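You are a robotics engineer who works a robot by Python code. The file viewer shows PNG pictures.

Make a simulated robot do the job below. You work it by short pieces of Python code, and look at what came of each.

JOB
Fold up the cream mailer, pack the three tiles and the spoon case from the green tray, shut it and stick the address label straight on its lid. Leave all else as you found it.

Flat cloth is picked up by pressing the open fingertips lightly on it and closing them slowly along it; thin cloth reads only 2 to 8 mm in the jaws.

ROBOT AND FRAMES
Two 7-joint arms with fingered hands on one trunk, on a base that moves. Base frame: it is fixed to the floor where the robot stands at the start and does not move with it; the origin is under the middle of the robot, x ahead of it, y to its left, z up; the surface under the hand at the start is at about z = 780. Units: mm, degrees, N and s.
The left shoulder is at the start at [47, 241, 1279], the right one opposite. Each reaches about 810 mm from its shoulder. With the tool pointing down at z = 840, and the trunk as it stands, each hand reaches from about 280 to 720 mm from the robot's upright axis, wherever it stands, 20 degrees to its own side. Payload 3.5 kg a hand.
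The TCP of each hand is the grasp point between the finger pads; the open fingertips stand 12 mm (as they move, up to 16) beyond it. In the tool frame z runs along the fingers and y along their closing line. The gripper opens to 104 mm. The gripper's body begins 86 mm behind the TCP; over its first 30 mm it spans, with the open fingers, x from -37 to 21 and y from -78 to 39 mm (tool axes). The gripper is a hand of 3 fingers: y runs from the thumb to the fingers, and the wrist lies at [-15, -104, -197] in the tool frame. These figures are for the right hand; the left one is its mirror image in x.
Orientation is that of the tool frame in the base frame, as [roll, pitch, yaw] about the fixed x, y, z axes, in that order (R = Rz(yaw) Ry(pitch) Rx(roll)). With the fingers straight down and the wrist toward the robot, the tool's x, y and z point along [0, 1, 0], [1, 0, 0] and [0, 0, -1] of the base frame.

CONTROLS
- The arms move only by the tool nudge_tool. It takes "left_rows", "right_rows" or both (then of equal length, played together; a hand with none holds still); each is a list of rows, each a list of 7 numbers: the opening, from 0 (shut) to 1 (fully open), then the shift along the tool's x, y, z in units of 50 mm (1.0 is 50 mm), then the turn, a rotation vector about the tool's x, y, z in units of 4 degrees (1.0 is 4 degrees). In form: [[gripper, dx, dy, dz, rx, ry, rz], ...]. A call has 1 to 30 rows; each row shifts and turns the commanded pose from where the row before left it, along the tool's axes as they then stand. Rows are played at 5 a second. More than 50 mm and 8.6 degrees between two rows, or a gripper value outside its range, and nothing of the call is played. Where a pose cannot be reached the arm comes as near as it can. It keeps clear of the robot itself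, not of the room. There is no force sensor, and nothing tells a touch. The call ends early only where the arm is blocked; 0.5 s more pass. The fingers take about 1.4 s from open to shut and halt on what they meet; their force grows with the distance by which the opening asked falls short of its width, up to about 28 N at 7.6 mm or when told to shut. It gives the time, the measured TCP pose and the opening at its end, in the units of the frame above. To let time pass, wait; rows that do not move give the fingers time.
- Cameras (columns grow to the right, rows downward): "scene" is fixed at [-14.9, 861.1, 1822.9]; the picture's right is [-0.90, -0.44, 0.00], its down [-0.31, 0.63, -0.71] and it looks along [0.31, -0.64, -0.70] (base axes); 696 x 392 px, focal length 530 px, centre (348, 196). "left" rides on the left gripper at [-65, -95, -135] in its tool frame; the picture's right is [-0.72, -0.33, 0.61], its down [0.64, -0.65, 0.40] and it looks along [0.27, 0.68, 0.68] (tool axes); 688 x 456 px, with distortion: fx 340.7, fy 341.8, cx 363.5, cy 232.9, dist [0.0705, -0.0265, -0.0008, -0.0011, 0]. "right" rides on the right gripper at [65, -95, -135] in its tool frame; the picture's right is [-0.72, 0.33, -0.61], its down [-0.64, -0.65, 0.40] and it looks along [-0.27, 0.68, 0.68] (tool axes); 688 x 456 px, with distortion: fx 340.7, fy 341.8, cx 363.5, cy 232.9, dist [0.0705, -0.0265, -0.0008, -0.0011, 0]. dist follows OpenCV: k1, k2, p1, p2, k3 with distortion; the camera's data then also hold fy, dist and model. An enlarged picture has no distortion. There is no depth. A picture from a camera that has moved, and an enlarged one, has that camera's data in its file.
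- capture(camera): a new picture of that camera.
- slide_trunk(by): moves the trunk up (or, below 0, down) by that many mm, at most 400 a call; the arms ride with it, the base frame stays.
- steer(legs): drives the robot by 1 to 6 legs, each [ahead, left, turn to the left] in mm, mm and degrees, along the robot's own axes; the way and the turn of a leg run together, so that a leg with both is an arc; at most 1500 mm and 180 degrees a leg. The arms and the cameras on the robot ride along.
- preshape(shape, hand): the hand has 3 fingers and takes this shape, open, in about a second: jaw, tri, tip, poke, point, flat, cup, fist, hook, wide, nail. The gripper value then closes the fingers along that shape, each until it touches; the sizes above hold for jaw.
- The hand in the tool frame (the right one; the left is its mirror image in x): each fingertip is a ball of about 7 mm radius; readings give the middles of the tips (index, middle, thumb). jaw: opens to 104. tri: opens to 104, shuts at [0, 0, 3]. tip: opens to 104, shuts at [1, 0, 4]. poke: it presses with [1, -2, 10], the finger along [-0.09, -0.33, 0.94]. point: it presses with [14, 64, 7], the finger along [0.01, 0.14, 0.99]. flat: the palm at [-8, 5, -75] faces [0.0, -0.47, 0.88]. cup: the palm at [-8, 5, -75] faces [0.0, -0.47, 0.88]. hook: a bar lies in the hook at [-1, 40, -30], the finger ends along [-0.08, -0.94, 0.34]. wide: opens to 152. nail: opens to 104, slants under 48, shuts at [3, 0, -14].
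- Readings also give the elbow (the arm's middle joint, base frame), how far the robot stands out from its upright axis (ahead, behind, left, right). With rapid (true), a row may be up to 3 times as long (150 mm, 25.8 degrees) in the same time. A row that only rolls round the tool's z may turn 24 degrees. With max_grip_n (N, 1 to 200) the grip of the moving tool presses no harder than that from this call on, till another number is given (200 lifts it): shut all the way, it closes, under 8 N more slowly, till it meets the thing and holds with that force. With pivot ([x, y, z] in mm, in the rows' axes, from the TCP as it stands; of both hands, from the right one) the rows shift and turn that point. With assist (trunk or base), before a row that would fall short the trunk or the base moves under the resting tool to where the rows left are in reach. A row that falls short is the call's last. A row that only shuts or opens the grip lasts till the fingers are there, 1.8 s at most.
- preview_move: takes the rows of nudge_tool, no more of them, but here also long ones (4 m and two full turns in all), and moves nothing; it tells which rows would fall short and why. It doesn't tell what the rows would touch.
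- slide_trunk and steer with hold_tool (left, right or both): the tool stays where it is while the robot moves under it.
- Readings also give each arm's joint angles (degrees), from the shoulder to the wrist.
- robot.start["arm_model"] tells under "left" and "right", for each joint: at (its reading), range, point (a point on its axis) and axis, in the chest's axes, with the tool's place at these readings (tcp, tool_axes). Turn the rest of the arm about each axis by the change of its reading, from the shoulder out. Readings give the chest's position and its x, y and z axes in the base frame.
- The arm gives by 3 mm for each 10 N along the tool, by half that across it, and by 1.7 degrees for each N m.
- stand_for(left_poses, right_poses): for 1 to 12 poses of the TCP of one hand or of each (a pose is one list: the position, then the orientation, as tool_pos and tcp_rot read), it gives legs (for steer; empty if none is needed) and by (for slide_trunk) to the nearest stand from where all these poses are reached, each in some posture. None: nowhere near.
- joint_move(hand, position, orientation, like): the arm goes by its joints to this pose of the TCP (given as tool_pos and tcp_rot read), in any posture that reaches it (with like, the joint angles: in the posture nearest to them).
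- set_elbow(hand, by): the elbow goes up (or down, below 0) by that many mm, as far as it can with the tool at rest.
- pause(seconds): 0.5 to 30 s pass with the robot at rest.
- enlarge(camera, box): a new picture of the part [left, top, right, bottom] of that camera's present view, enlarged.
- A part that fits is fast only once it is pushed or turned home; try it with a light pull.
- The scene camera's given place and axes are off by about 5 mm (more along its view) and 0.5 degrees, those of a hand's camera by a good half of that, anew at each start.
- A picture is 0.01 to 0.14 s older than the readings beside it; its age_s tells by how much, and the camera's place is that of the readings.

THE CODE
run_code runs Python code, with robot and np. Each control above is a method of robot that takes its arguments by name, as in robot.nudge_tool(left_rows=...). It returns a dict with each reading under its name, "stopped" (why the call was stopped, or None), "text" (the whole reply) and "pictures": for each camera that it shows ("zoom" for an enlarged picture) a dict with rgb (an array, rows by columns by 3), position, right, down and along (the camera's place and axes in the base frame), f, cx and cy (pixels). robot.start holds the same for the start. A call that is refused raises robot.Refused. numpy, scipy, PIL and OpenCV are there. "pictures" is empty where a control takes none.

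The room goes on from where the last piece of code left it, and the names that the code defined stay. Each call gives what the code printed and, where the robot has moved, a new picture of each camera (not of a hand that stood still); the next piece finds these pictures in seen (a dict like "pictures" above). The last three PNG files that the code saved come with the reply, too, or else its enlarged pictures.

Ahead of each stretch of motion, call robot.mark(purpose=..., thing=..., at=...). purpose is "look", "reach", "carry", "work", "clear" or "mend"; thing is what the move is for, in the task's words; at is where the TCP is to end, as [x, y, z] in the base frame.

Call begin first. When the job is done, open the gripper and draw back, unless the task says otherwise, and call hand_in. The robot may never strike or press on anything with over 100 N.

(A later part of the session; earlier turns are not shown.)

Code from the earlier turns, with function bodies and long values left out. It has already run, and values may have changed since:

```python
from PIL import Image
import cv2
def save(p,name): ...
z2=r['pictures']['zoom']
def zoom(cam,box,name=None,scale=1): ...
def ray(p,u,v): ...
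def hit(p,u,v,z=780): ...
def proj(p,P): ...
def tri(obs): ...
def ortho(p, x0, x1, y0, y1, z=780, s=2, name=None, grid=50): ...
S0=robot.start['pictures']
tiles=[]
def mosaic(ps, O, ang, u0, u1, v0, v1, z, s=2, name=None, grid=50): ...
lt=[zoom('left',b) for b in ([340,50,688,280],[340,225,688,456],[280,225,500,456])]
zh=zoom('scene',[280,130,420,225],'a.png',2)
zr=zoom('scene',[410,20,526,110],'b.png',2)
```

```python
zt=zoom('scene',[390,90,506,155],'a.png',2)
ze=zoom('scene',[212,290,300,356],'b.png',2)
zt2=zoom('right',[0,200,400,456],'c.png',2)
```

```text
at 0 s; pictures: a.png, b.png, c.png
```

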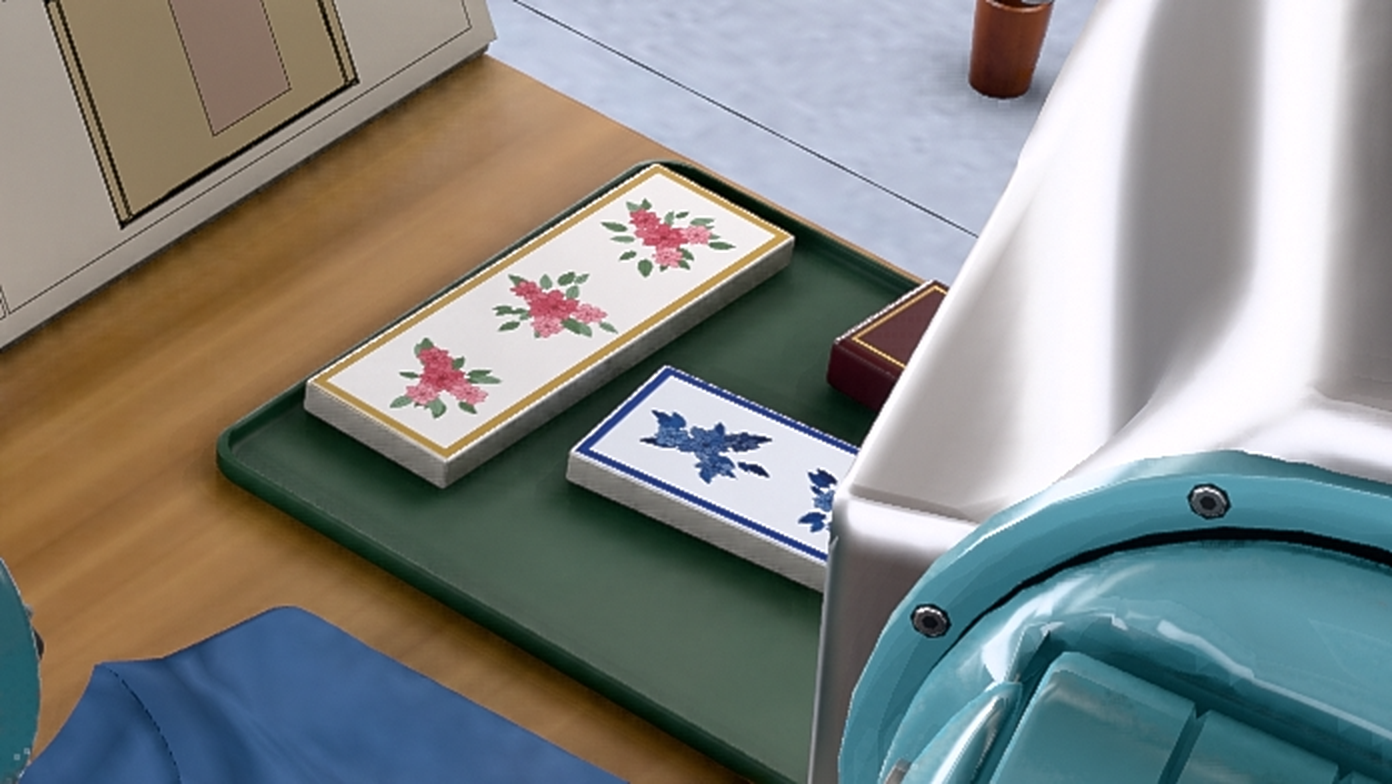

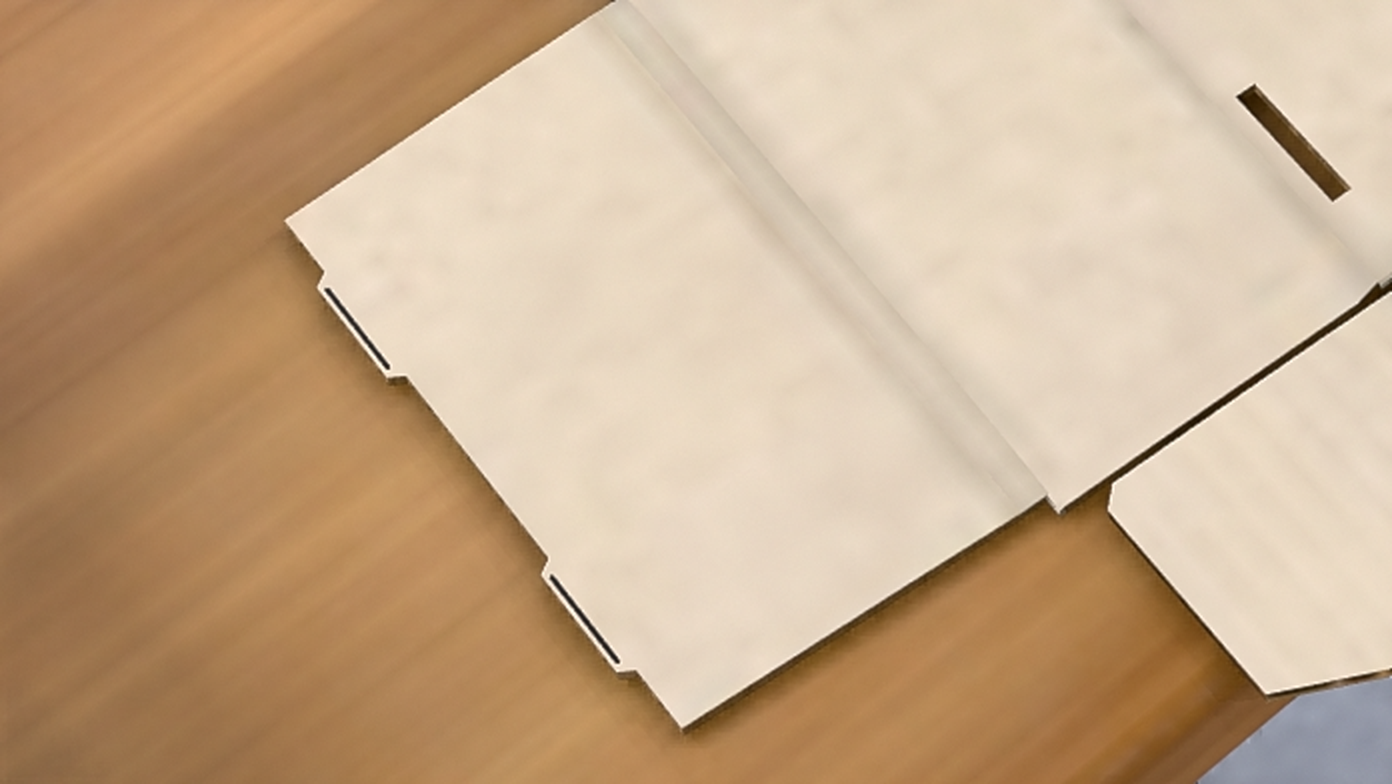

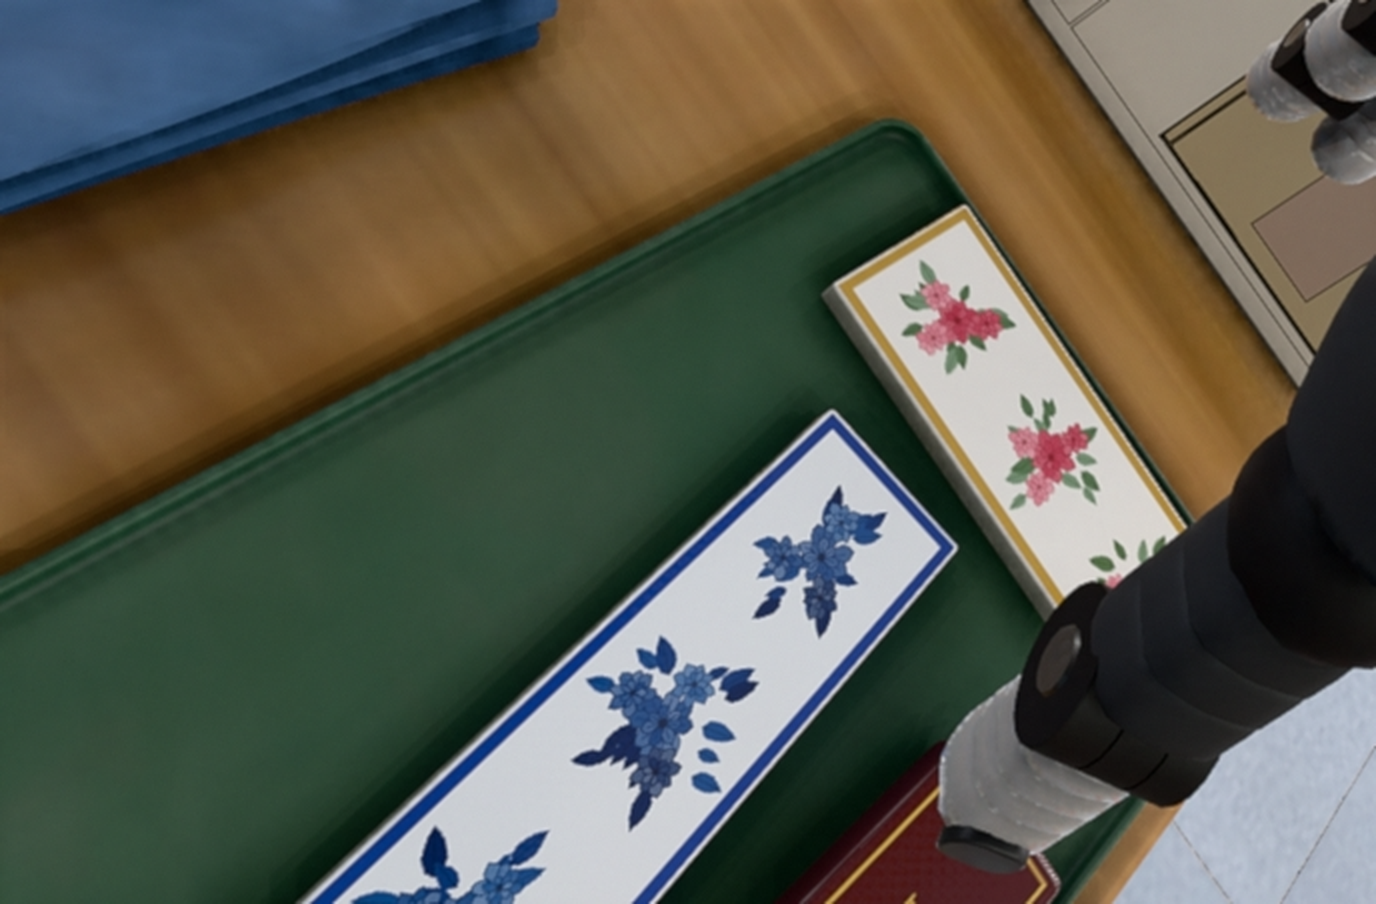

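```python
from scipy.spatial.transform import Rotation as Ro, Slerp
from scipy.optimize import least_squares
AM=robot.start['arm_model']
ST=dict(robot.start)
def Rm(rpy): return Ro.from_euler('xyz',rpy,degrees=True).as_matrix()
def rpy(R): return Ro.from_matrix(R).as_euler('xyz',degrees=True)
def rot(ax,deg):
    ax=np.array(ax,float); return Ro.from_rotvec(ax/np.linalg.norm(ax)*np.radians(deg)).as_matrix()
def pose(h,s=None):
    s=s or ST; return np.array(s[h+'_tool_pos'],float),Rm(s[h+'_tcp_rot'])
def fk(h,q):
    m=AM[h]; R=np.eye(3); t=np.zeros(3); pts=[];axs=[]
    for i in range(7):
        p=np.array(m['point'][i]); a=np.array(m['axis'][i]); pts.append(R@p+t); axs.append(R@a)
        Ri=rot(a,q[i]-m['at'][i]); t=t+R@(p-Ri@p); R=R@Ri
    return R@np.array(m['tcp'])+t, R@np.array(m['tool_axes']).T, np.array(pts), np.array(axs)
# hand joints in the tool frame
def onplane(p,u,v,h,x):
    P,R=pose(h,robot.start); o,d=ray(p,u/2,v/2); o=R.T@(o-P); d=R.T@d
    return (o+d*(x-o[0])/d[0]).round(0)
for n,(u,v,x) in dict(iPIP=(477,440,20),iDIP=(446,493,16),itip=(431,517,6),iMCP=(530,335,12),mPIP=(441,386,-6),mDIP=(426,458,-5),tIP=(757,546,9),ttip=(770,592,0),tMCP=(742,448,0),tbase=(722,330,0),cam=(938,315,70),flange=(830,190,-15),back=(640,215,-10)).items(): print('R',n,onplane(zr,u,v,'right',x))
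for n,(u,v,x) in dict(mPIP=(243,450,24),mDIP=(248,525,21),mtip=(287,563,11),mMCP=(345,385,15),iPIP=(347,437,-2),iDIP=(319,495,0),itip=(322,522,-6),tIP=(661,618,9),ttip=(700,675,0),tMCP=(645,495,0),tbase=(630,430,0),wristcap=(763,213,70)).items(): print('L',n,onplane(zh,u,v,'left',x))
# table edge, floor
for uv in [(1285,700),(1198,770)]: print('edge',hit(ze,uv[0]/2,uv[1]/2,783))
print('chest corners',[ (lambda o,d:(o+d*(170-o[1])/d[1]).round())(*ray(S0['scene'],u,v)) for u,v in [(465,283),(555,299),(500,292)]])
ortho(S0['scene'],-900,700,-600,1100,z=0,s=0.6,name='a.png',grid=200)
ortho(S0['scene'],-100,1000,-800,800,z=783,s=0.9,name='b.png',grid=100);
```

```text
R iPIP [ 20.  52. -26.]
R iDIP [16. 61. -1.]
R itip [ 6. 67. 16.]
R iMCP [ 12.  41. -64.]
R mPIP [ -6.  73. -27.]
R mDIP [-5. 75.  1.]
R tIP [  9. -45.  -6.]
R ttip [  0. -51.  16.]
R tMCP [  0. -33. -35.]
R tbase [  0. -19. -75.]
R cam [  70.  -97. -136.]
R flange [ -15.  -42. -123.]
R back [ -10.   16. -103.]
L mPIP [ 24.  69. -36.]
L mDIP [21. 72. -5.]
L mtip [11. 67. 16.]
L mMCP [ 15.  42. -63.]
L iPIP [ -2.  53. -25.]
L iDIP [ 0. 62. -2.]
L itip [-6. 66. 15.]
L tIP [  9. -45. -11.]
L ttip [  0. -51.  15.]
L tMCP [  0. -36. -44.]
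L tbase [  0. -32. -65.]
L wristcap [  70. -100. -215.]
edge [324.63495877 380.67327001 783.        ]
edge [331.84026683 399.7301376  783.        ]
chest corners [array([ 57., 170., 925.]), array([-112.,  170.,  977.]), array([-14., 170., 938.])]
at 0 s; pictures: a.png, b.png
```

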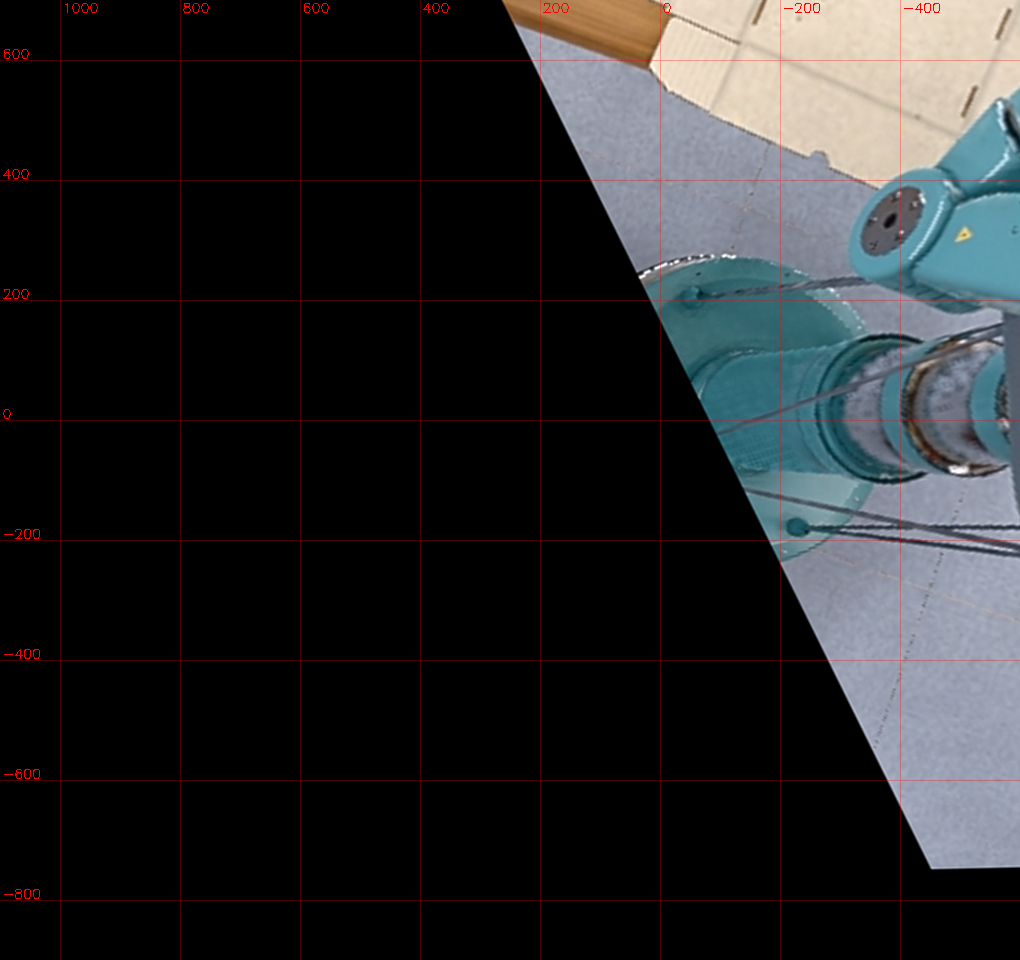

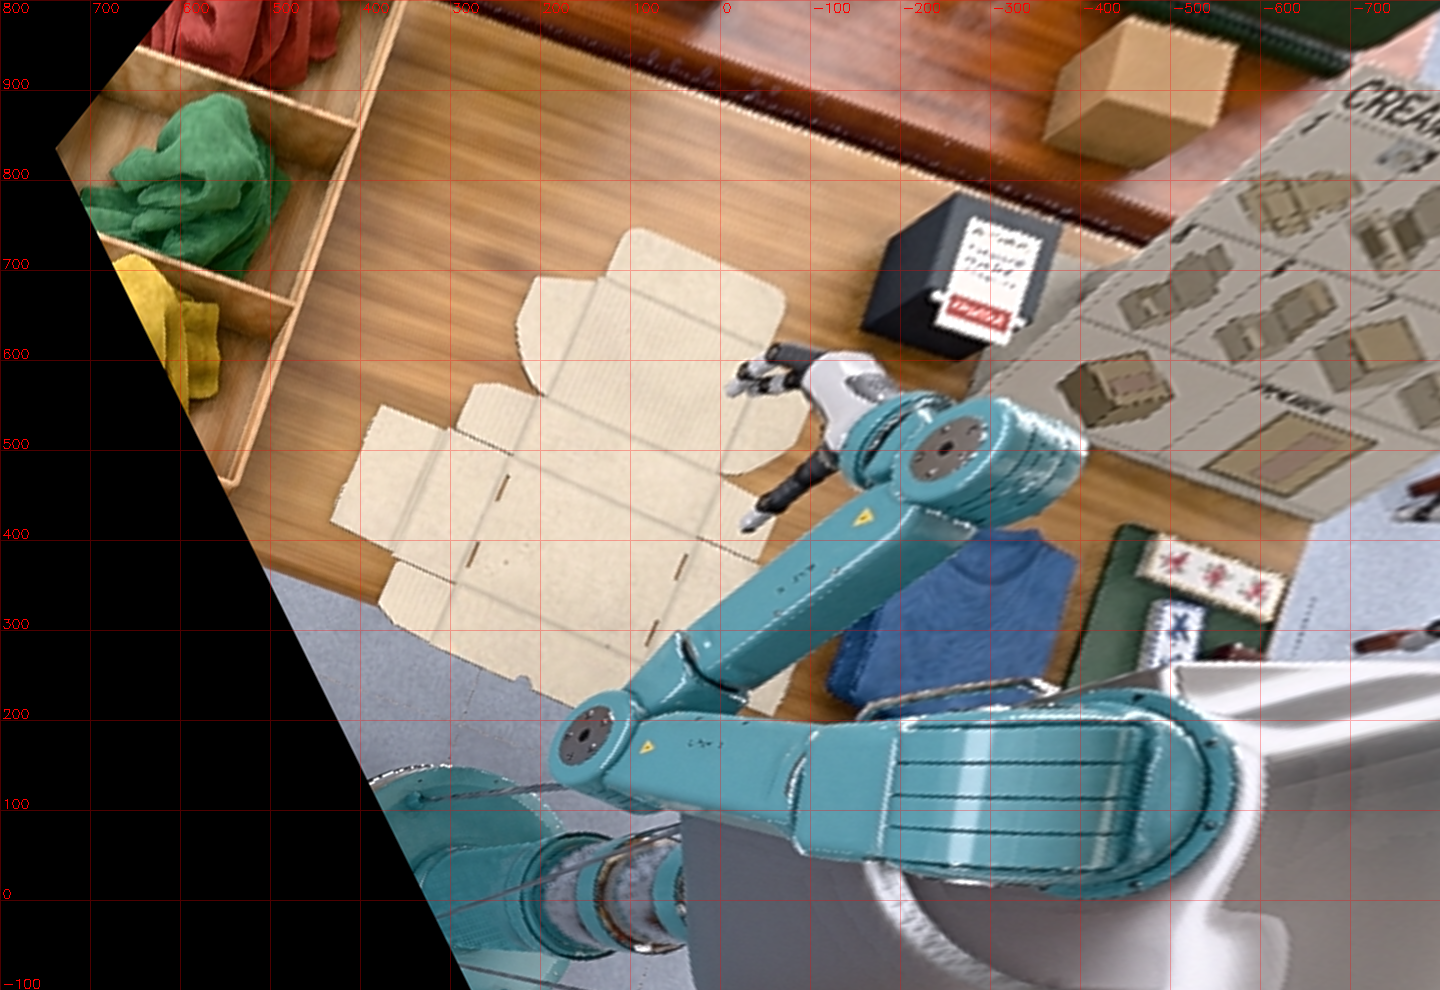

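```python
LIM={h:np.array(AM[h]['range']) for h in ('left','right')}
def ik(h,Pc,Rc,q0,w=0.02):
    q0=np.clip(np.array(q0,float),LIM[h][:,0]+1.01,LIM[h][:,1]-1.01)
    def f(q):
        p,R,_,_=fk(h,q)
        return np.concatenate([p-Pc,Ro.from_matrix(R@Rc.T).as_rotvec()*200,w*(q-q0)])
    s=least_squares(f,q0,bounds=(LIM[h][:,0]+1,LIM[h][:,1]-1),max_nfev=60)
    r=f(s.x); return s.x,np.linalg.norm(r[:3]),np.degrees(np.linalg.norm(r[3:6])/200)
def frame(x,y,head,z):
    a=np.radians(head); return np.array([x,y,z],float),np.array([[np.sin(a),np.cos(a),0],[-np.cos(a),np.sin(a),0],[0,0,1]])
ZT=785.
B=frame(377,150,-23.7,ZT)
def W(p,F=None):
    F=F or B; return F[0]+F[1]@np.array(p,float)
def WR(R,F=None):
    F=F or B; return F[1]@R
def toB(P,F=None):
    F=F or B; return (np.array(P,float)-F[0])@F[1]
U_,V_,W_=np.eye(3)
DOWN=np.array([[-1,0,0],[0,1,0],[0,0,-1.]])   # in box axes: tool y along +v, z down
def ori(yaw=0,tilt=0,side=0):
    # yaw about w (ccw), tilt: fingers swing toward tool +y ; side: roll about tool y
    return rot(W_,yaw)@rot(U_,tilt)@DOWN@rot([0,1,0],side)
def chest_at(u,v,head=0,dz=0):
    Rb=rot(W_,head)@np.array([[0,-1,0],[1,0,0],[0,0,1.]])
    C=np.array(robot.start['chest axes']).T
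    return np.array([u,v,0])+Rb@np.array([27.4,0,1280.7-ZT+dz]), Rb@C
QN={'left':[10,25,-10,100,0,-60,0],'right':[10,25,10,100,0,-60,0]}
def tryik(h,p,R,ch,q0=None):
    c,C=ch; q,e,a=ik(h,C.T@(np.array(p)-c),C.T@R,q0 if q0 is not None else QN[h])
    pts=fk(h,q)[2]@C.T+c
    return q,e,a,pts
def clampL(th,dip=15):  # left hand from the left, fingers under a panel at angle th
    R=np.array([[0,0,1],[-1,0,0],[0,-1,0.]])
    return rot(U_,th)@rot(V_,dip)@R
keys=[('left',(-50,20,10),ori(-70)),('right',(50,-160,10),ori(15,55)),('right',(50,-77,55),ori(0,0)),('right',(50,-130,110),rot(V_,20)@ori(0,0)),
('left',(-110,130,80),clampL(20)),('left',(-110,-50,120),clampL(75)),('right',(30,-60,10),ori(0,10)),('right',(60,-50,10),ori(90,30)),('left',(-115,-60,40),ori(-90)),('right',(115,-60,40),ori(90))]
for st in [(30,-450,0,0),(30,-450,0,-80),(30,-500,0,-80)]:
    print(st); ch=chest_at(*st)
    for h,p,R in keys:
        q,e,a,pts=tryik(h,p,R,ch); print(' ',h,p,q.round(),round(e,1),round(a,1),'elb',pts[3].round(),'wr',pts[5].round())
```

```text
(30, -450, 0, 0)
  left (-50, 20, 10) [ 26.   7. -22.  75.  44. -70. -56.] 0.0 0.0 elb [-238. -268.  224.] wr [-153.   -2.  207.]
  right (50, -160, 10) [-29.  -7. -20.  80.  -4.  42. -14.] 0.0 0.0 elb [ 223. -545.  231.] wr [ 122. -370.   38.]
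  right (50, -77, 55) [ -6. -14. -30. 108. -33. -71.  23.] 0.0 0.0 elb [ 181. -432.  206.] wr [  65. -181.  252.]
  right (50, -130, 110) [-18.  -9. -27. 130. -12. -71.  22.] 0.0 0.0 elb [ 209. -492.  211.] wr [ 132. -234.  290.]
  left (-110, 130, 80) [ 40.  -3.  21.  52.  28. -81.  63.] 0.0 0.0 elb [-208. -204.  265.] wr [-274.   64.  218.]
  left (-110, -50, 120) [-11.  -9.  20. 102.  77. -60.  10.] 0.0 0.0 elb [-174. -457.  198.] wr [-274. -201.  145.]
  right (30, -60, 10) [-10. -17. -28.  95. -45. -49.  34.] 0.0 0.0 elb [ 170. -446.  212.] wr [  45. -197.  186.]
  right (60, -50, 10) [  18.   -5.    3.   66.   62.  -87. -100.] 0.0 0.0 elb [ 247. -303.  209.] wr [249. -35. 129.]
  left (-115, -60, 40) [ 18.  20. -20.  93.  58. -85. -69.] 0.0 0.0 elb [-306. -311.  222.] wr [-219.  -45.  237.]
  right (115, -60, 40) [ 18.  10. -21.  92.  49. -86. -66.] 0.0 0.0 elb [ 315. -306.  210.] wr [219. -45. 237.]
(30, -450, 0, -80)
  left (-50, 20, 10) [ 28.  10. -23.  89.  45. -81. -45.] 0.0 0.0 elb [-254. -257.  152.] wr [-153.   -2.  207.]
  right (50, -160, 10) [-39.  -6. -23. 103.  -4.  28. -16.] 0.0 0.0 elb [ 228. -588.  178.] wr [ 122. -370.   38.]
  right (50, -77, 55) [ -1. -15. -34. 119. -33. -88.  20.] 0.0 0.0 elb [ 175. -406.  127.] wr [  65. -181.  252.]
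  right (50, -130, 110) [-10. -12. -32. 141. -16. -91.  23.] 0.0 0.0 elb [ 194. -452.  125.] wr [ 132. -234.  290.]
  left (-110, 130, 80) [ 41.  -6.  23.  69.  24. -96.  70.] 0.0 0.0 elb [-190. -202.  188.] wr [-274.   64.  218.]
  left (-110, -50, 120) [-14.  -3.  15. 119.  70. -58.  31.] 0.0 0.0 elb [-203. -470.  119.] wr [-274. -201.  145.]
  right (30, -60, 10) [ -8. -15. -34. 110. -41. -65.  28.] 0.0 0.0 elb [ 175. -438.  129.] wr [  45. -197.  186.]
  right (60, -50, 10) [ 16.  -0.  -4.  85.  67. -89. -82.] 0.0 0.0 elb [ 266. -314.  124.] wr [249. -35. 129.]
  left (-115, -60, 40) [ 22.  23. -19. 105.  62. -94. -57.] 0.0 0.0 elb [-321. -292.  154.] wr [-219.  -45.  237.]
  right (115, -60, 40) [ 22.  13. -21. 104.  53. -96. -54.] 0.0 0.0 elb [ 326. -285.  141.] wr [219. -45. 237.]
(30, -500, 0, -80)
  left (-50, 20, 10) [ 37.   5. -19.  73.  44. -80. -52.] 0.0 0.0 elb [-228. -269.  174.] wr [-153.   -2.  207.]
  right (50, -160, 10) [-31.  -8. -22. 101.  -4.  22. -14.] 0.0 0.0 elb [ 220. -603.  156.] wr [ 122. -370.   38.]
  right (50, -77, 55) [  7. -17. -29. 111. -29. -86.  19.] 0.0 0.0 elb [ 169. -412.  132.] wr [  65. -181.  252.]
  right (50, -130, 110) [ -1. -14. -26. 133. -12. -92.  22.] 0.0 0.0 elb [ 186. -452.  123.] wr [ 132. -234.  290.]
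  left (-110, 130, 80) [ 53.  -1.  21.  46.  26. -85.  68.] 0.0 0.0 elb [-214. -209.  234.] wr [-274.   64.  218.]
  left (-110, -50, 120) [ -4.  -3.  15. 112.  67. -59.  32.] 0.0 0.0 elb [-200. -469.  112.] wr [-274. -201.  145.]
  right (30, -60, 10) [  1. -18. -29. 102. -37. -64.  26.] 0.0 0.0 elb [ 166. -443.  130.] wr [  45. -197.  186.]
  right (60, -50, 10) [ 26.  -4.   2.  71.  63. -91. -88.] 0.0 0.0 elb [ 250. -314.  145.] wr [249. -35. 129.]
  left (-115, -60, 40) [ 29.  18. -17.  92.  59. -96. -63.] 0.0 0.0 elb [-293. -305.  163.] wr [-219.  -45.  237.]
  right (115, -60, 40) [ 30.   7. -18.  91.  50. -97. -61.] 0.0 0.0 elb [ 301. -300.  155.] wr [219. -45. 237.]
at 0 s; pictures: none, as the robot has not moved
```

```python
LOG=[]
CMD={h:list(pose(h))+[1.0] for h in ('left','right')}
def upd(r,show=True):
    global ST
    for k,v in r.items():
        if k!='pictures': ST[k]=v
    LOG.append(dict(ST,pictures=r.get('pictures')))
    if r.get('stopped'): print('STOPPED',r['stopped'])
    if show: status()
    return r
def status():
    for h in ('left','right'):
        P,R=pose(h); c=CMD[h]
        print(h,'B',toB(P).round(1),'err',((P-c[0])@B[1]).round(1),'rerr',(np.degrees(Ro.from_matrix(R@c[1].T).as_rotvec())@B[1]).round(1),'w',ST[h+'_width'],'q',np.round(ST[h+'_joint angles']).astype(int).tolist(),'tips',ST[h+'_fingertips'])
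    print('t',ST['t'],'chest',toB(ST['chest position']).round())
def sync(*hs):
    for h in hs or ('left','right'):
        CMD[h][0],CMD[h][1]=pose(h)
def leg_to(x,y,head,cur):
    th=np.radians(head-cur[2]); d=rot(W_,-cur[2]-np.degrees(th)/2)[:2,:2]@(np.array([x,y])-np.array(cur[:2]))
    d=d/np.sinc(th/2/np.pi); return [float(d[0]),float(d[1]),float(np.degrees(th))]
tgt=W((30,-450,0)); leg=leg_to(tgt[0],tgt[1],-23.7,(0,0,0)); print(tgt,leg)
robot.mark(purpose='reach',thing='cream mailer',at=[float(x) for x in W((-120,-70,220))])
r=robot.steer(legs=[leg]); upd(r,False); sync(); status(); print(r['text'])
```

```text
[-47.1066003  303.40662169 785.        ] [-109.18403086978023, 289.32548924957075, -23.7]
left B [-114.6  -67.4  221.1] err [0. 0. 0.] rerr [0. 0. 0.] w 103.7 q [14, 3, -21, 140, -8, -113, 17] tips [[-6.2, 58.6, 3.1], [11.1, 59.1, 4.5], [-0.3, -58.6, 2.2]]
right B [ 535.4 -163.1  182.4] err [0. 0. 0.] rerr [0. 0. 0.] w 103.9 q [-17, 27, 53, 123, 55, -89, -21] tips [[6.3, 58.1, 2.5], [-10.9, 58.5, 4.0], [-0.5, -59.3, 1.7]]
t 2.4 chest [  35. -421.  494.]
t: 2.4
left_tool_pos: [361.3, 282.0, 1006.1]
left_tcp_rot: [179.9, 0.0, 66.2]
left_width: 103.7
left_shape: jaw
left_fingertips: [[-6.2, 58.6, 3.1], [11.1, 59.1, 4.5], [-0.3, -58.6, 2.2]]
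left_joint angles: [13.6, 2.6, -20.8, 139.9, -8.0, -112.7, 16.6]
left_elbow: [160.8, 472.9, 986.3]
right_tool_pos: [12.4, -274.7, 967.4]
right_tcp_rot: [180.0, 0.0, 66.2]
right_width: 103.9
right_shape: jaw
right_fingertips: [[6.3, 58.1, 2.5], [-10.9, 58.5, 4.0], [-0.5, -59.3, 1.7]]
right_joint angles: [-17.4, 26.8, 52.9, 122.9, 55.4, -88.6, -20.6]
right_elbow: [-236.8, -52.4, 1032.0]
trunk travel left (down, up): [-374.0, 380.0]
robot x, y, heading: [-46.7, 301.2, -23.6]
stands out: [458.0, 240.0, 308.0, 563.0]
chest position: [-22.8, 287.8, 1278.6]
chest axes: [[0.9125, -0.402, -0.0758], [0.4031, 0.9151, -0.0002], [0.0694, -0.0303, 0.9971]]
at 2 s; pictures: scene, right, left
```

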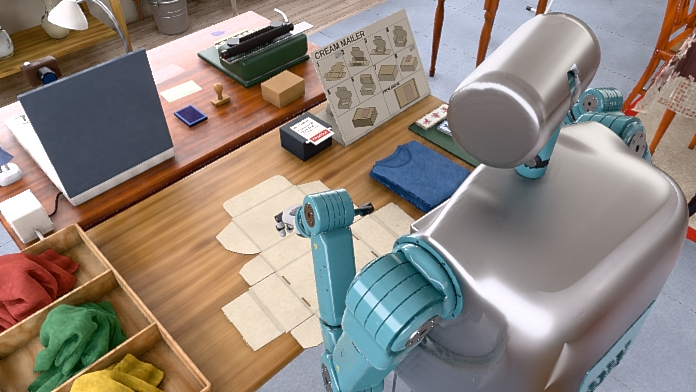

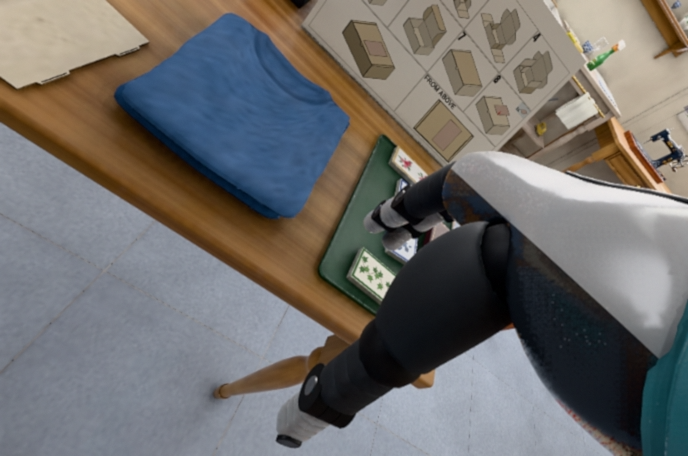

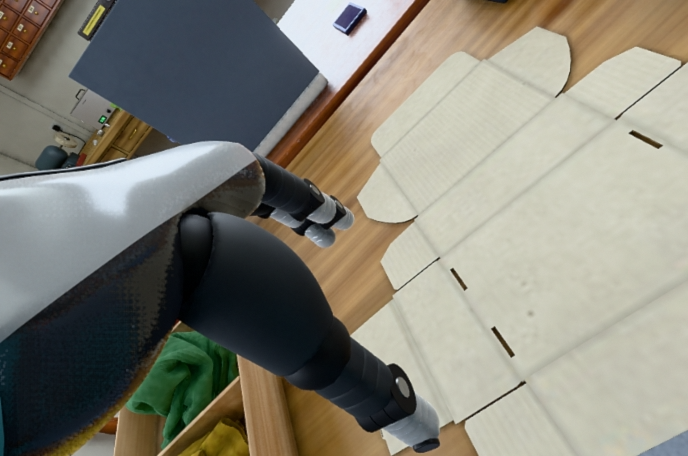

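```python
L1=dict(seen['left']); L1z=[zoom('left',b) for b in ([344,10,688,238],[344,228,688,456])]
Fs=frame(378,157,-23.7,783)
KP=[(-110,52.5),(-110,21.5),(-110,-27.5),(-110,-59),(106.5,52),(106.5,20.5),(106.5,-28),(106.5,-59.5),(-171,266.5),(-171,212.5),(-106,149),(102.5,148.5),(-185,130),(-160,142.5),(-114.5,74.5),(110.5,74),(-114.5,-81),(-184,77),(-106,296),(167,212),(181,77),(-73,-36.5),(-270.5,68),(-270.5,-73),(-192,74.5),(-185,-136),(266.5,-74.5),(269,-32),(-184,-82)]
def patch(p,F,c,half,s=4):
    g=(np.arange(2*half*s+1)-half*s)/s; V,U=np.meshgrid(-g,g,indexing='ij')
    P=F[0]+np.stack([U+c[0],V+c[1],0*U],-1)@F[1].T
    uv=proj(p,P).astype(np.float32); H,Wd=p['rgb'].shape[:2]
    if uv[...,0].min()<0 or uv[...,1].min()<0 or uv[...,0].max()>Wd-1 or uv[...,1].max()>H-1: return None
    return cv2.remap(p['rgb'][...,1].astype(np.float32),uv[...,0],uv[...,1],cv2.INTER_CUBIC)
REF={}
for i,c in enumerate(KP):
    for t in tiles:
        a=patch(t,Fs,c,7)
        if a is not None: REF[i]=(a,t); break
def match(ps,F,f=lambda c:c,rng=12,thr=0.85):
    out={}
    for i,(a,t) in REF.items():
        c=np.array(f(np.array(KP[i])))
        for p in ps:
            b=patch(p,F,c,7+rng)
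            if b is None: continue
            m=cv2.matchTemplate(b,a,cv2.TM_CCOEFF_NORMED); k=np.unravel_index(m.argmax(),m.shape)
            if m.max()>thr and 0<k[0]<m.shape[0]-1 and 0<k[1]<m.shape[1]-1:
                d=np.array([k[1]/4-rng,rng-k[0]/4]); out[i]=(p,proj(p,W([*(c+d),0],F)),c+d,m.max())
            break
    return out
m0=match(lt+[S0['left']],Fs,lambda c:c*1.024+[5.9,1.7],rng=5)
m1=match(L1z+[L1],Fs,lambda c:c*1.024+[5.9,1.7],rng=9)
for i in REF: print(i,KP[i],m0[i][2].round(1) if i in m0 else None,m1[i][2].round(1) if i in m1 else None)
mosaic([L1]+L1z,(378,157),-23.7,-300,300,-180,400,783,s=2,name='a.png');
```

```text
0 (-110, 52.5) [-106.7   55.5] [-103.7   59.2]
1 (-110, 21.5) [-106.7   23.7] [-103.7   27.7]
2 (-110, -27.5) None [-103.5  -22.5]
3 (-110, -59) None [-103.5  -54.5]
4 (106.5, 52) [115.   55.4] [117.   59.4]
5 (106.5, 20.5) [115.   23.2] None
6 (106.5, -28) None None
7 (106.5, -59.5) None None
8 (-171, 266.5) [-169.5  274.1] [-166.5  278.1]
9 (-171, 212.5) [-169.5  219. ] [-166.5  223.3]
10 (-106, 149) [-101.9  154.3] [-99.4 157.8]
11 (102.5, 148.5) [111.1 154.3] [112.9 157.5]
12 (-185, 130) [-184.   134.1] [-180.8  138.1]
13 (-160, 142.5) [-158.4  147.1] [-154.7  151.1]
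14 (-114.5, 74.5) [-110.8   78. ] [-107.8   81.5]
15 (110.5, 74) [119.3  78. ] [121.1  81.7]
16 (-114.5, -81) None [-107.8  -77. ]
17 (-184, 77) [-182.5   80. ] [-179.3   84. ]
18 (-106, 296) [-102.4  304.6] [-99.9 308.3]
19 (167, 212) [176.9 219.3] [178.4 222.3]
20 (181, 77) None None
21 (-73, -36.5) [-69.1 -35.7] [-65.9 -31.4]
22 (-270.5, 68) None None
23 (-270.5, -73) None None
24 (-192, 74.5) [-190.2   77.5] [-187.2   81.5]
25 (-185, -136) None None
26 (266.5, -74.5) None None
27 (269, -32) None None
28 (-184, -82) None [-179.   -78.3]
at 2 s; pictures: a.png
```

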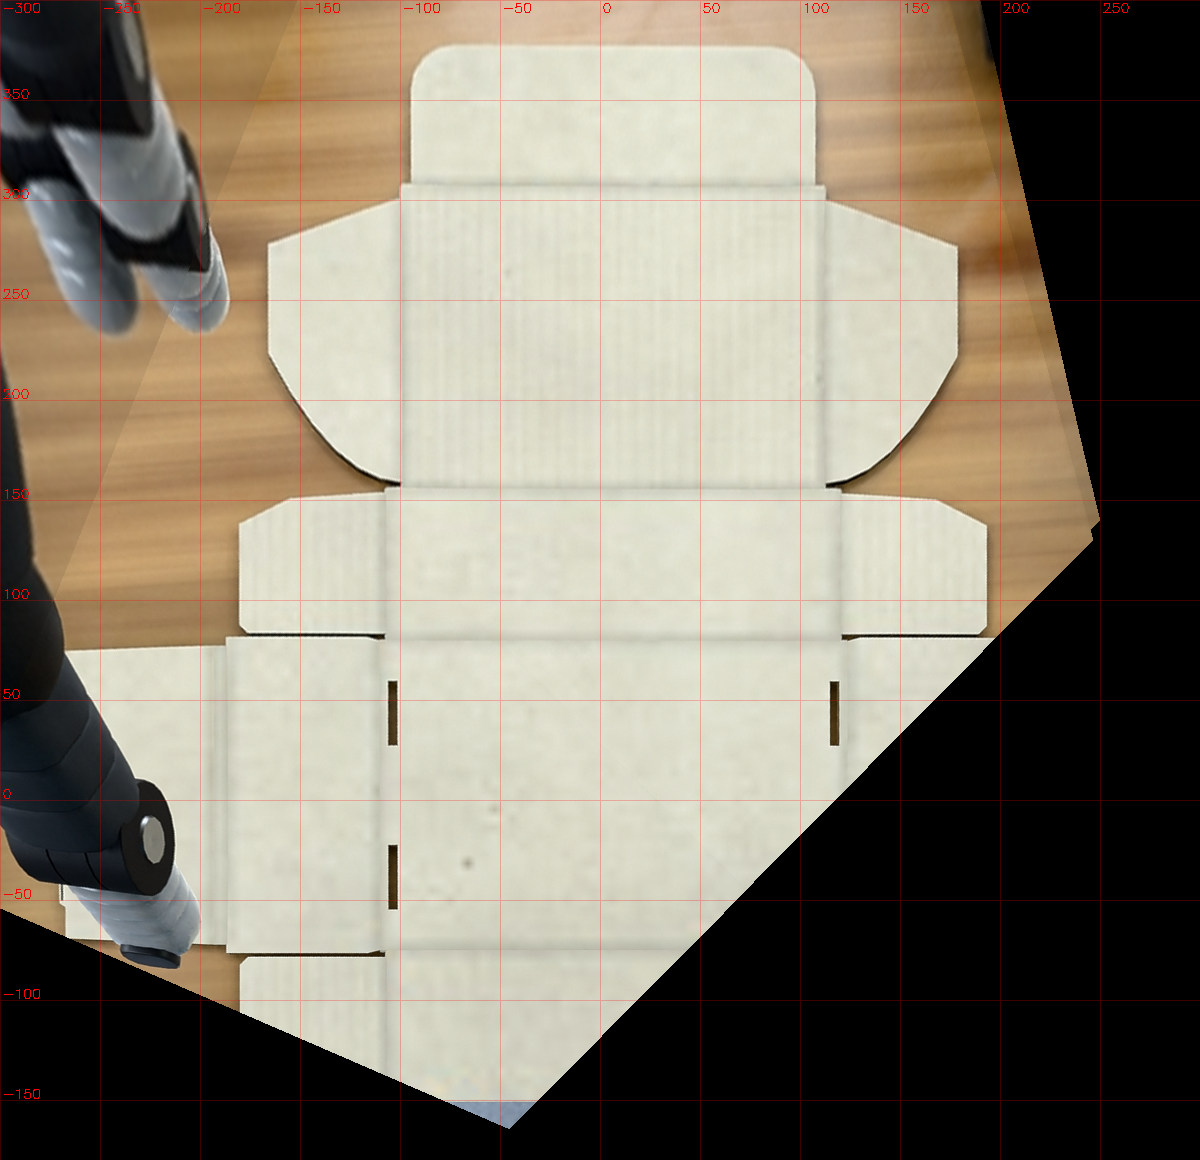

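```python
def corr(p,e):
    A=np.array([p['right'],p['down'],p['along']],float).T
    u,_,vt=np.linalg.svd(A); A=u@vt
    A2=A@Ro.from_rotvec(np.radians(e[3:6])).as_matrix()
    q=dict(p); q['position']=np.array(p['position'])+A@e[:3]; q['right'],q['down'],q['along']=A2.T
    return q
views=[('scene',{i:(t,proj(t,W([*KP[i],0],Fs))) for i,(a,t) in REF.items()}),('left',{i:v[:2] for i,v in m0.items()}),('left',{i:v[:2] for i,v in m1.items()})]
ids=sorted(REF)
def unpack(x): return x[0],x[1:7],x[7:13],x[13:13+6*(len(views)-1)].reshape(-1,6),x[13+6*(len(views)-1):].reshape(-1,2)
def res(x):
    z,es,el,ev,pp=unpack(x); r=[es/[4,4,7,.4,.4,.4],el/[2.5,2.5,2.5,.25,.25,.25],(ev/[.8,.8,.8,.12,.12,.12]).ravel(),[(z-783)/8]]
    for k,(c,ob) in enumerate(views):
        e=es if c=='scene' else el+ev[k-1]
        for i,(p,uv) in ob.items():
            P=W([*pp[ids.index(i)],z-783],Fs); q=corr(p,e)
            d=np.linalg.norm(P-q['position'])
            r.append((proj(q,P)-uv)*d/p['f']/0.3)
    return np.concatenate(r)
x0=np.concatenate([[786],np.zeros(12+6*(len(views)-1)),np.array([KP[i] for i in ids]).ravel()])
s=least_squares(res,x0); z,es,el,ev,pp=unpack(s.x)
sd=np.sqrt(np.diag(np.linalg.inv(s.jac.T@s.jac)))
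print(z,sd[0],es.round(2),el.round(2),ev.round(2),s.cost)
for i,p in zip(ids,pp): print(i,KP[i],p.round(1))
```

```text
789.2189762080357 3.0760362551998797 [ 3.1  -2.16  3.08  0.32  0.16 -0.  ] [ 0.82  0.53  0.32  0.15  0.27 -0.02] [[ 0.33 -0.18  0.54 -0.01 -0.01  0.01]
 [-0.25  0.23 -0.51  0.04  0.07 -0.01]] 10.605478009063969
0 (-110, 52.5) [-99.7  53.8]
1 (-110, 21.5) [-99.8  22.8]
2 (-110, -27.5) [-99.9 -26.2]
3 (-110, -59) [-100.   -57.6]
4 (106.5, 52) [116.9  53.6]
5 (106.5, 20.5) [116.7  21.9]
6 (106.5, -28) [116.6 -26.5]
7 (106.5, -59.5) [116.5 -58. ]
8 (-171, 266.5) [-160.   267.5]
9 (-171, 212.5) [-160.2  213.7]
10 (-106, 149) [-95.  150.3]
11 (102.5, 148.5) [113.3 150.1]
12 (-185, 130) [-174.6  130.8]
13 (-160, 142.5) [-149.4  143.5]
14 (-114.5, 74.5) [-103.8   75.8]
15 (110.5, 74) [121.1  75.6]
16 (-114.5, -81) [-104.4  -79.6]
17 (-184, 77) [-173.4   78.1]
18 (-106, 296) [-94.8 297.3]
19 (167, 212) [178.1 213.8]
20 (181, 77) [191.7  78.7]
21 (-73, -36.5) [-63.1 -35.2]
22 (-270.5, 68) [-259.8   69. ]
23 (-270.5, -73) [-260.2  -71.8]
24 (-192, 74.5) [-181.2   75.6]
25 (-185, -136) [-175.1 -134.6]
26 (266.5, -74.5) [276.8 -72.8]
27 (269, -32) [279.4 -30.3]
28 (-184, -82) [-173.9  -80.7]
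at 2 s; pictures: none, as the robot has not moved
```

```python
CAL={'scene':es.copy(),'left':el.copy(),'right':np.zeros(6)}
def cam(name,p=None): return corr(p if p is not None else seen[name],CAL[name])
ZT=787.2
o=W((8.4,-2.0,0),Fs); B=frame(o[0],o[1],-23.85,ZT); B0=B
for uv in [(0,122),(150,215),(330,330)]: print('table edge',toB(hit(cam('right'),*uv,ZT)).round(1))
for uv in [(1285,700),(1198,770)]: print('edge',toB(hit(cam('scene',ze),uv[0]/2,uv[1]/2,ZT)).round(1))
print('R sees flap corner',toB(hit(cam('right'),149,43,ZT+2)).round(1),toB(hit(cam('right'),18,88,ZT+2)).round(1))
from scipy.interpolate import PchipInterpolator
from scipy.spatial.transform import RotationSpline
from scipy.ndimage import gaussian_filter1d
def K(p,R,g,F=None): return (W(p,F),WR(R,F),g)
def dense(h,keys,blend=12,start=None):
    ks=[tuple(start or CMD[h])]+list(keys); P=[];Q=[];G=[]
    for a,b in zip(ks[:-1],ks[1:]):
        ang=np.degrees(Ro.from_matrix(a[1].T@b[1]).magnitude())
        n=max(1,int(np.ceil(max(np.linalg.norm(b[0]-a[0]),ang*5,abs(b[2]-a[2])*100))))
        t=np.arange(n)/n
        P+=list(a[0]+np.outer(t,b[0]-a[0])); G+=list(a[2]+t*(b[2]-a[2])); Q+=list(Slerp([0,1],Ro.from_matrix([a[1],b[1]]))(t).as_quat())
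    P.append(ks[-1][0]);G.append(ks[-1][2]);Q.append(Ro.from_matrix(ks[-1][1]).as_quat())
    Q=np.array(Q)
    for i in range(1,len(Q)):
        if Q[i]@Q[i-1]<0: Q[i]*=-1
    X=np.column_stack([np.array(P),Q,np.array(G)])
    if blend and len(X)>3:
        m=min(len(X)-1,int(4*blend)); Y=np.vstack([2*X[0]-X[m:0:-1],X,2*X[-1]-X[-2:-m-2:-1]])
        X=gaussian_filter1d(Y,min(blend,m/4),axis=0)[m:-m]
    return X
def sample(X,n,ease=True):
    t=np.arange(1,n+1)/n
    if ease and n>=4:
        a=min(0.3,2.0/n); vm=1/(1-a)
        t=np.where(t<a,vm*t*t/(2*a),np.where(t>1-a,1-vm*(1-t)**2/(2*a),vm*(t-a/2)))
    Y=np.column_stack([np.interp(t*(len(X)-1),np.arange(len(X)),X[:,j]) for j in range(8)])
    return [(y[:3],Ro.from_quat(y[3:7]).as_matrix(),float(np.clip(y[7],0,1))) for y in Y]
def nrows(X,v):
    n=(len(X)-1)/v
    return max(1,int(np.ceil(n+(2 if n>4.6 else n*0.43 if n>2.5 else 0))))
def torows(h,poses):
    P,R=CMD[h][0],CMD[h][1]; rows=[]
    for p,r,g in poses:
        d=R.T@(p-P)/50; w=np.degrees(Ro.from_matrix(R.T@r).as_rotvec())/4
        rows.append([float(g)]+[float(x) for x in d]+[float(x) for x in w]); P,R=p,r
    return rows
def plan(left=None,right=None,v=38,blend=12,n=None):
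    Xs={h:dense(h,k,blend) for h,k in (('left',left),('right',right)) if k}
    n=n or max(nrows(X,v) for X in Xs.values())
    return {h:sample(X,n) for h,X in Xs.items()}
def play(pl,show=True,**kw):
    n=len(next(iter(pl.values()))); k=int(np.ceil(n/30)); m=int(np.ceil(n/k))
    for i in range(0,n,m):
        args={h+'_rows':torows(h,p[i:i+m]) for h,p in pl.items()}
        r=robot.nudge_tool(**args,**kw)
        for h,p in pl.items(): CMD[h]=list(p[i:i+m][-1])
        upd(r,False)
        if r.get('stopped'): print(r['text'][:600]); break
    if show: status()
    return r
def go(left=None,right=None,v=38,blend=12,n=None,show=True,**kw): return play(plan(left,right,v,blend,n),show,**kw)
def preview(pl):
    n=len(next(iter(pl.values()))); st=int(np.ceil(n/30)); idx=list(range(n-1,-1,-st))[::-1]
    r=robot.preview_move(**{h+'_rows':torows(h,[p[i] for i in idx]) for h,p in pl.items()}); print(n,r['text'][:900]); return r
def mark(purpose,thing,p,F=None): robot.mark(purpose=purpose,thing=thing,at=[round(float(x),1) for x in W(p,F)])
def thumb(g): return np.array([0,-(7.5+52*g),2.5])
def fing(g,h): return np.array([2.5 if h=='left' else -2.5,7+52*g,3.7])
def Kt(p,R,g,pt,F=None): return K(np.array(p,float)-R@pt,R,g,F)
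def front_arc(th,r,u=45,g=0.75):
    t=np.radians(th); p=(u,-76.5-r*np.cos(t)-8.5*np.sin(t),1+r*np.sin(t)-8.5*np.cos(t))
    R=ori(15*np.clip(1-th/100,0,1),55*np.clip(1-th/100,0,1))
    return Kt(p,R,g,thumb(g))
Lk=[K((-70,0,90),ori(-80),0.6),K((-62,15,25),ori(-90),0.6)]
Rk=[K((250,-190,130),ori(12,30),0.85),Kt((70,-200,10),ori(15,55),0.75,thumb(.75)),Kt((45,-175,-18),ori(15,55),0.75,thumb(.75))]
preview(plan(Lk,Rk));
preview(plan(None,Rk+[Kt((45,-143,-18),ori(15,55),0.75,thumb(.75))]+[front_arc(t,np.interp(t,[0,30],[66,57])) for t in range(0,121,10)]));
```

```text
table edge [ 294.7 -103.     0. ]
table edge [409.2 -92.9   0. ]
table edge [611.8 -77.1   0. ]
edge [-180.8 -134.7    0. ]
edge [-201.2 -135.9    0. ]
R sees flap corner [279.2  62.2   2. ] [277.8 -72.7   2. ]
17 right hand would fall short: row 7 (row 7: joint 4 at its end (1 is at the shoulder); short by 37.0 mm and 4.0 degrees; another posture of the arm reaches the last pose; with assist the robot looks for a place from which the rows are in reach)
left fingertips at the last pose, as now bent (base frame): [[382.0, 150.0, 809.0], [398.0, 142.0, 808.0], [435.0, 254.0, 810.0]]
right fingertips at the last pose, as now bent (base frame): [[255.0, 176.0, 855.0], [253.0, 159.0, 855.0], [187.0, 181.0, 759.0]]
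26 right hand would fall short: row 6, 7 (row 6: joint 4 at its end (1 is at the shoulder); short by 13.0 mm and 1.0 degrees; another posture of the arm reaches the last pose; with assist the robot looks for a place from which the rows are in reach)
right fingertips at the last pose, as now bent (base frame): [[402.0, 94.0, 841.0], [396.0, 78.0, 840.0], [292.0, 135.0, 842.0]]
at 2 s; pictures: scene
```

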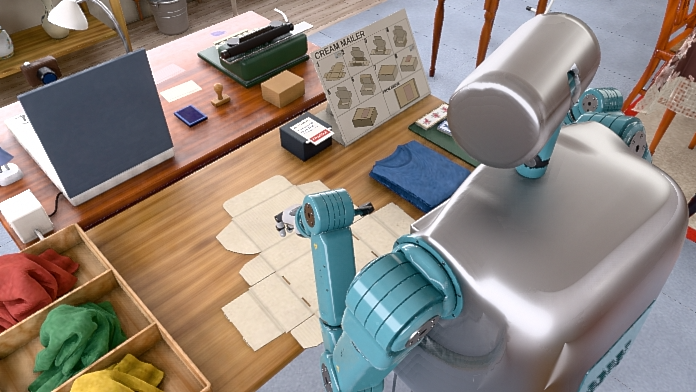

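```python
R1=dict(seen['right']); R1z=zoom('right',[0,0,200,132])
Rk=[K((330,-195,60),ori(12,35),0.85),Kt((110,-195,-12),ori(15,55),0.75,thumb(.75)),Kt((45,-175,-18),ori(15,55),0.75,thumb(.75))]
pl=plan(Lk,Rk); r=preview(pl)
if 'short' not in r['text']:
    mark('reach','cream mailer',toB(Rk[-1][0])); play(pl)
```

```text
17 right hand would fall short: row 14, 15, 16, 17 (row 14: the arm would meet the robot's body; short by 15.0 mm and 1.0 degrees; another posture of the arm reaches the last pose; with assist the robot looks for a place from which the rows are in reach)
left fingertips at the last pose, as now bent (base frame): [[382.0, 150.0, 809.0], [398.0, 142.0, 808.0], [435.0, 254.0, 810.0]]
right fingertips at the last pose, as now bent (base frame): [[255.0, 176.0, 855.0], [254.0, 159.0, 855.0], [187.0, 180.0, 760.0]]
at 2 s; pictures: scene, 033_zoom.png
```

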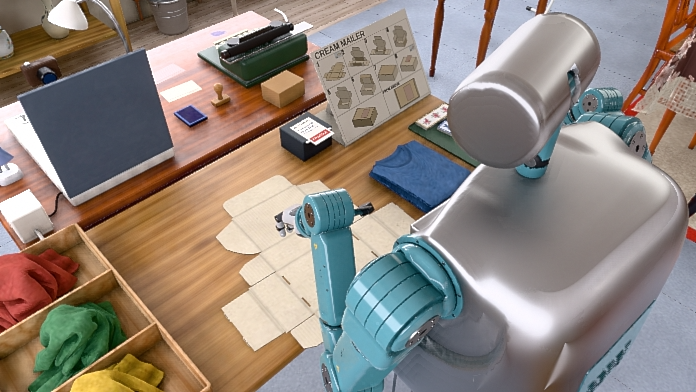

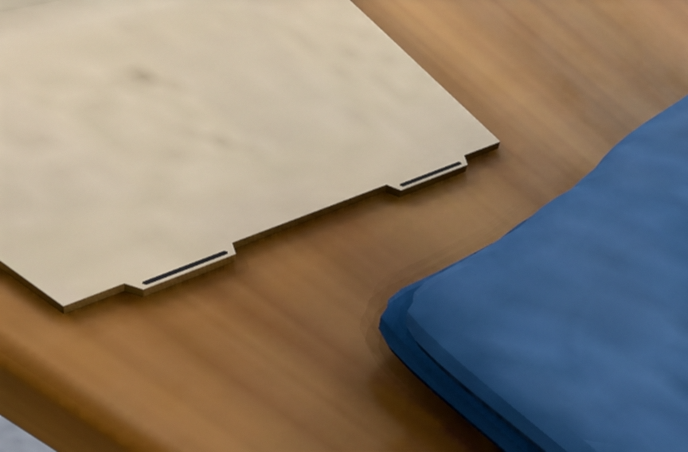

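```python
def front_arc(th,r,u=50,g=0.75):
    t=np.radians(th); p=(u,-76.5-r*np.cos(t)-8.5*np.sin(t),1+r*np.sin(t)-8.5*np.cos(t))
    k=np.clip(1-th/100,0,1); R=ori(32*k,52*k)
    return Kt(p,R,g,thumb(g))
Rf=ori(32,52)
Rk=[K((330,-195,60),ori(20,35),0.85),Kt((120,-185,-12),Rf,0.75,thumb(.75)),Kt((62,-170,-18),Rf,0.75,thumb(.75))]
pl=plan(Lk,Rk); r=preview(pl)
r2=preview(plan(None,Rk+[Kt((50,-143,-18),Rf,0.75,thumb(.75))]+[front_arc(t,np.interp(t,[0,30],[66,57])) for t in range(0,121,10)]));
if 'short' not in r['text']+r2['text']:
    mark('reach','cream mailer',toB(Rk[-1][0])); play(pl)
```

```text
16 every row is in reach
left fingertips at the last pose, as now bent (base frame): [[383.0, 150.0, 809.0], [398.0, 142.0, 808.0], [435.0, 254.0, 810.0]]
right fingertips at the last pose, as now bent (base frame): [[255.0, 177.0, 852.0], [259.0, 160.0, 852.0], [184.0, 160.0, 760.0]]
26 every row is in reach
right fingertips at the last pose, as now bent (base frame): [[400.0, 89.0, 842.0], [394.0, 73.0, 841.0], [290.0, 131.0, 843.0]]
left B [-62.3  15.4  24.5] err [-0.3  0.4 -0.5] rerr [-0.4 -0.   0.1] w 63.7 q [35, 14, -33, 70, 62, -76, -70] tips [[-6.1, 38.4, 4.3], [10.7, 38.2, 3.9], [-0.1, -39.1, 2.7]]
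right B [  48.1 -146.7   20.3] err [0.2 0.7 0.1] rerr [-0.  -0.1  0.2] w 78.3 q [-29, -4, -14, 91, 138, -33, -155] tips [[6.0, 46.2, 3.9], [-11.0, 45.9, 3.7], [-0.4, -48.1, 2.9]]
t 6.0 chest [  34. -418.  492.]
at 6 s; pictures: scene, right, left
```

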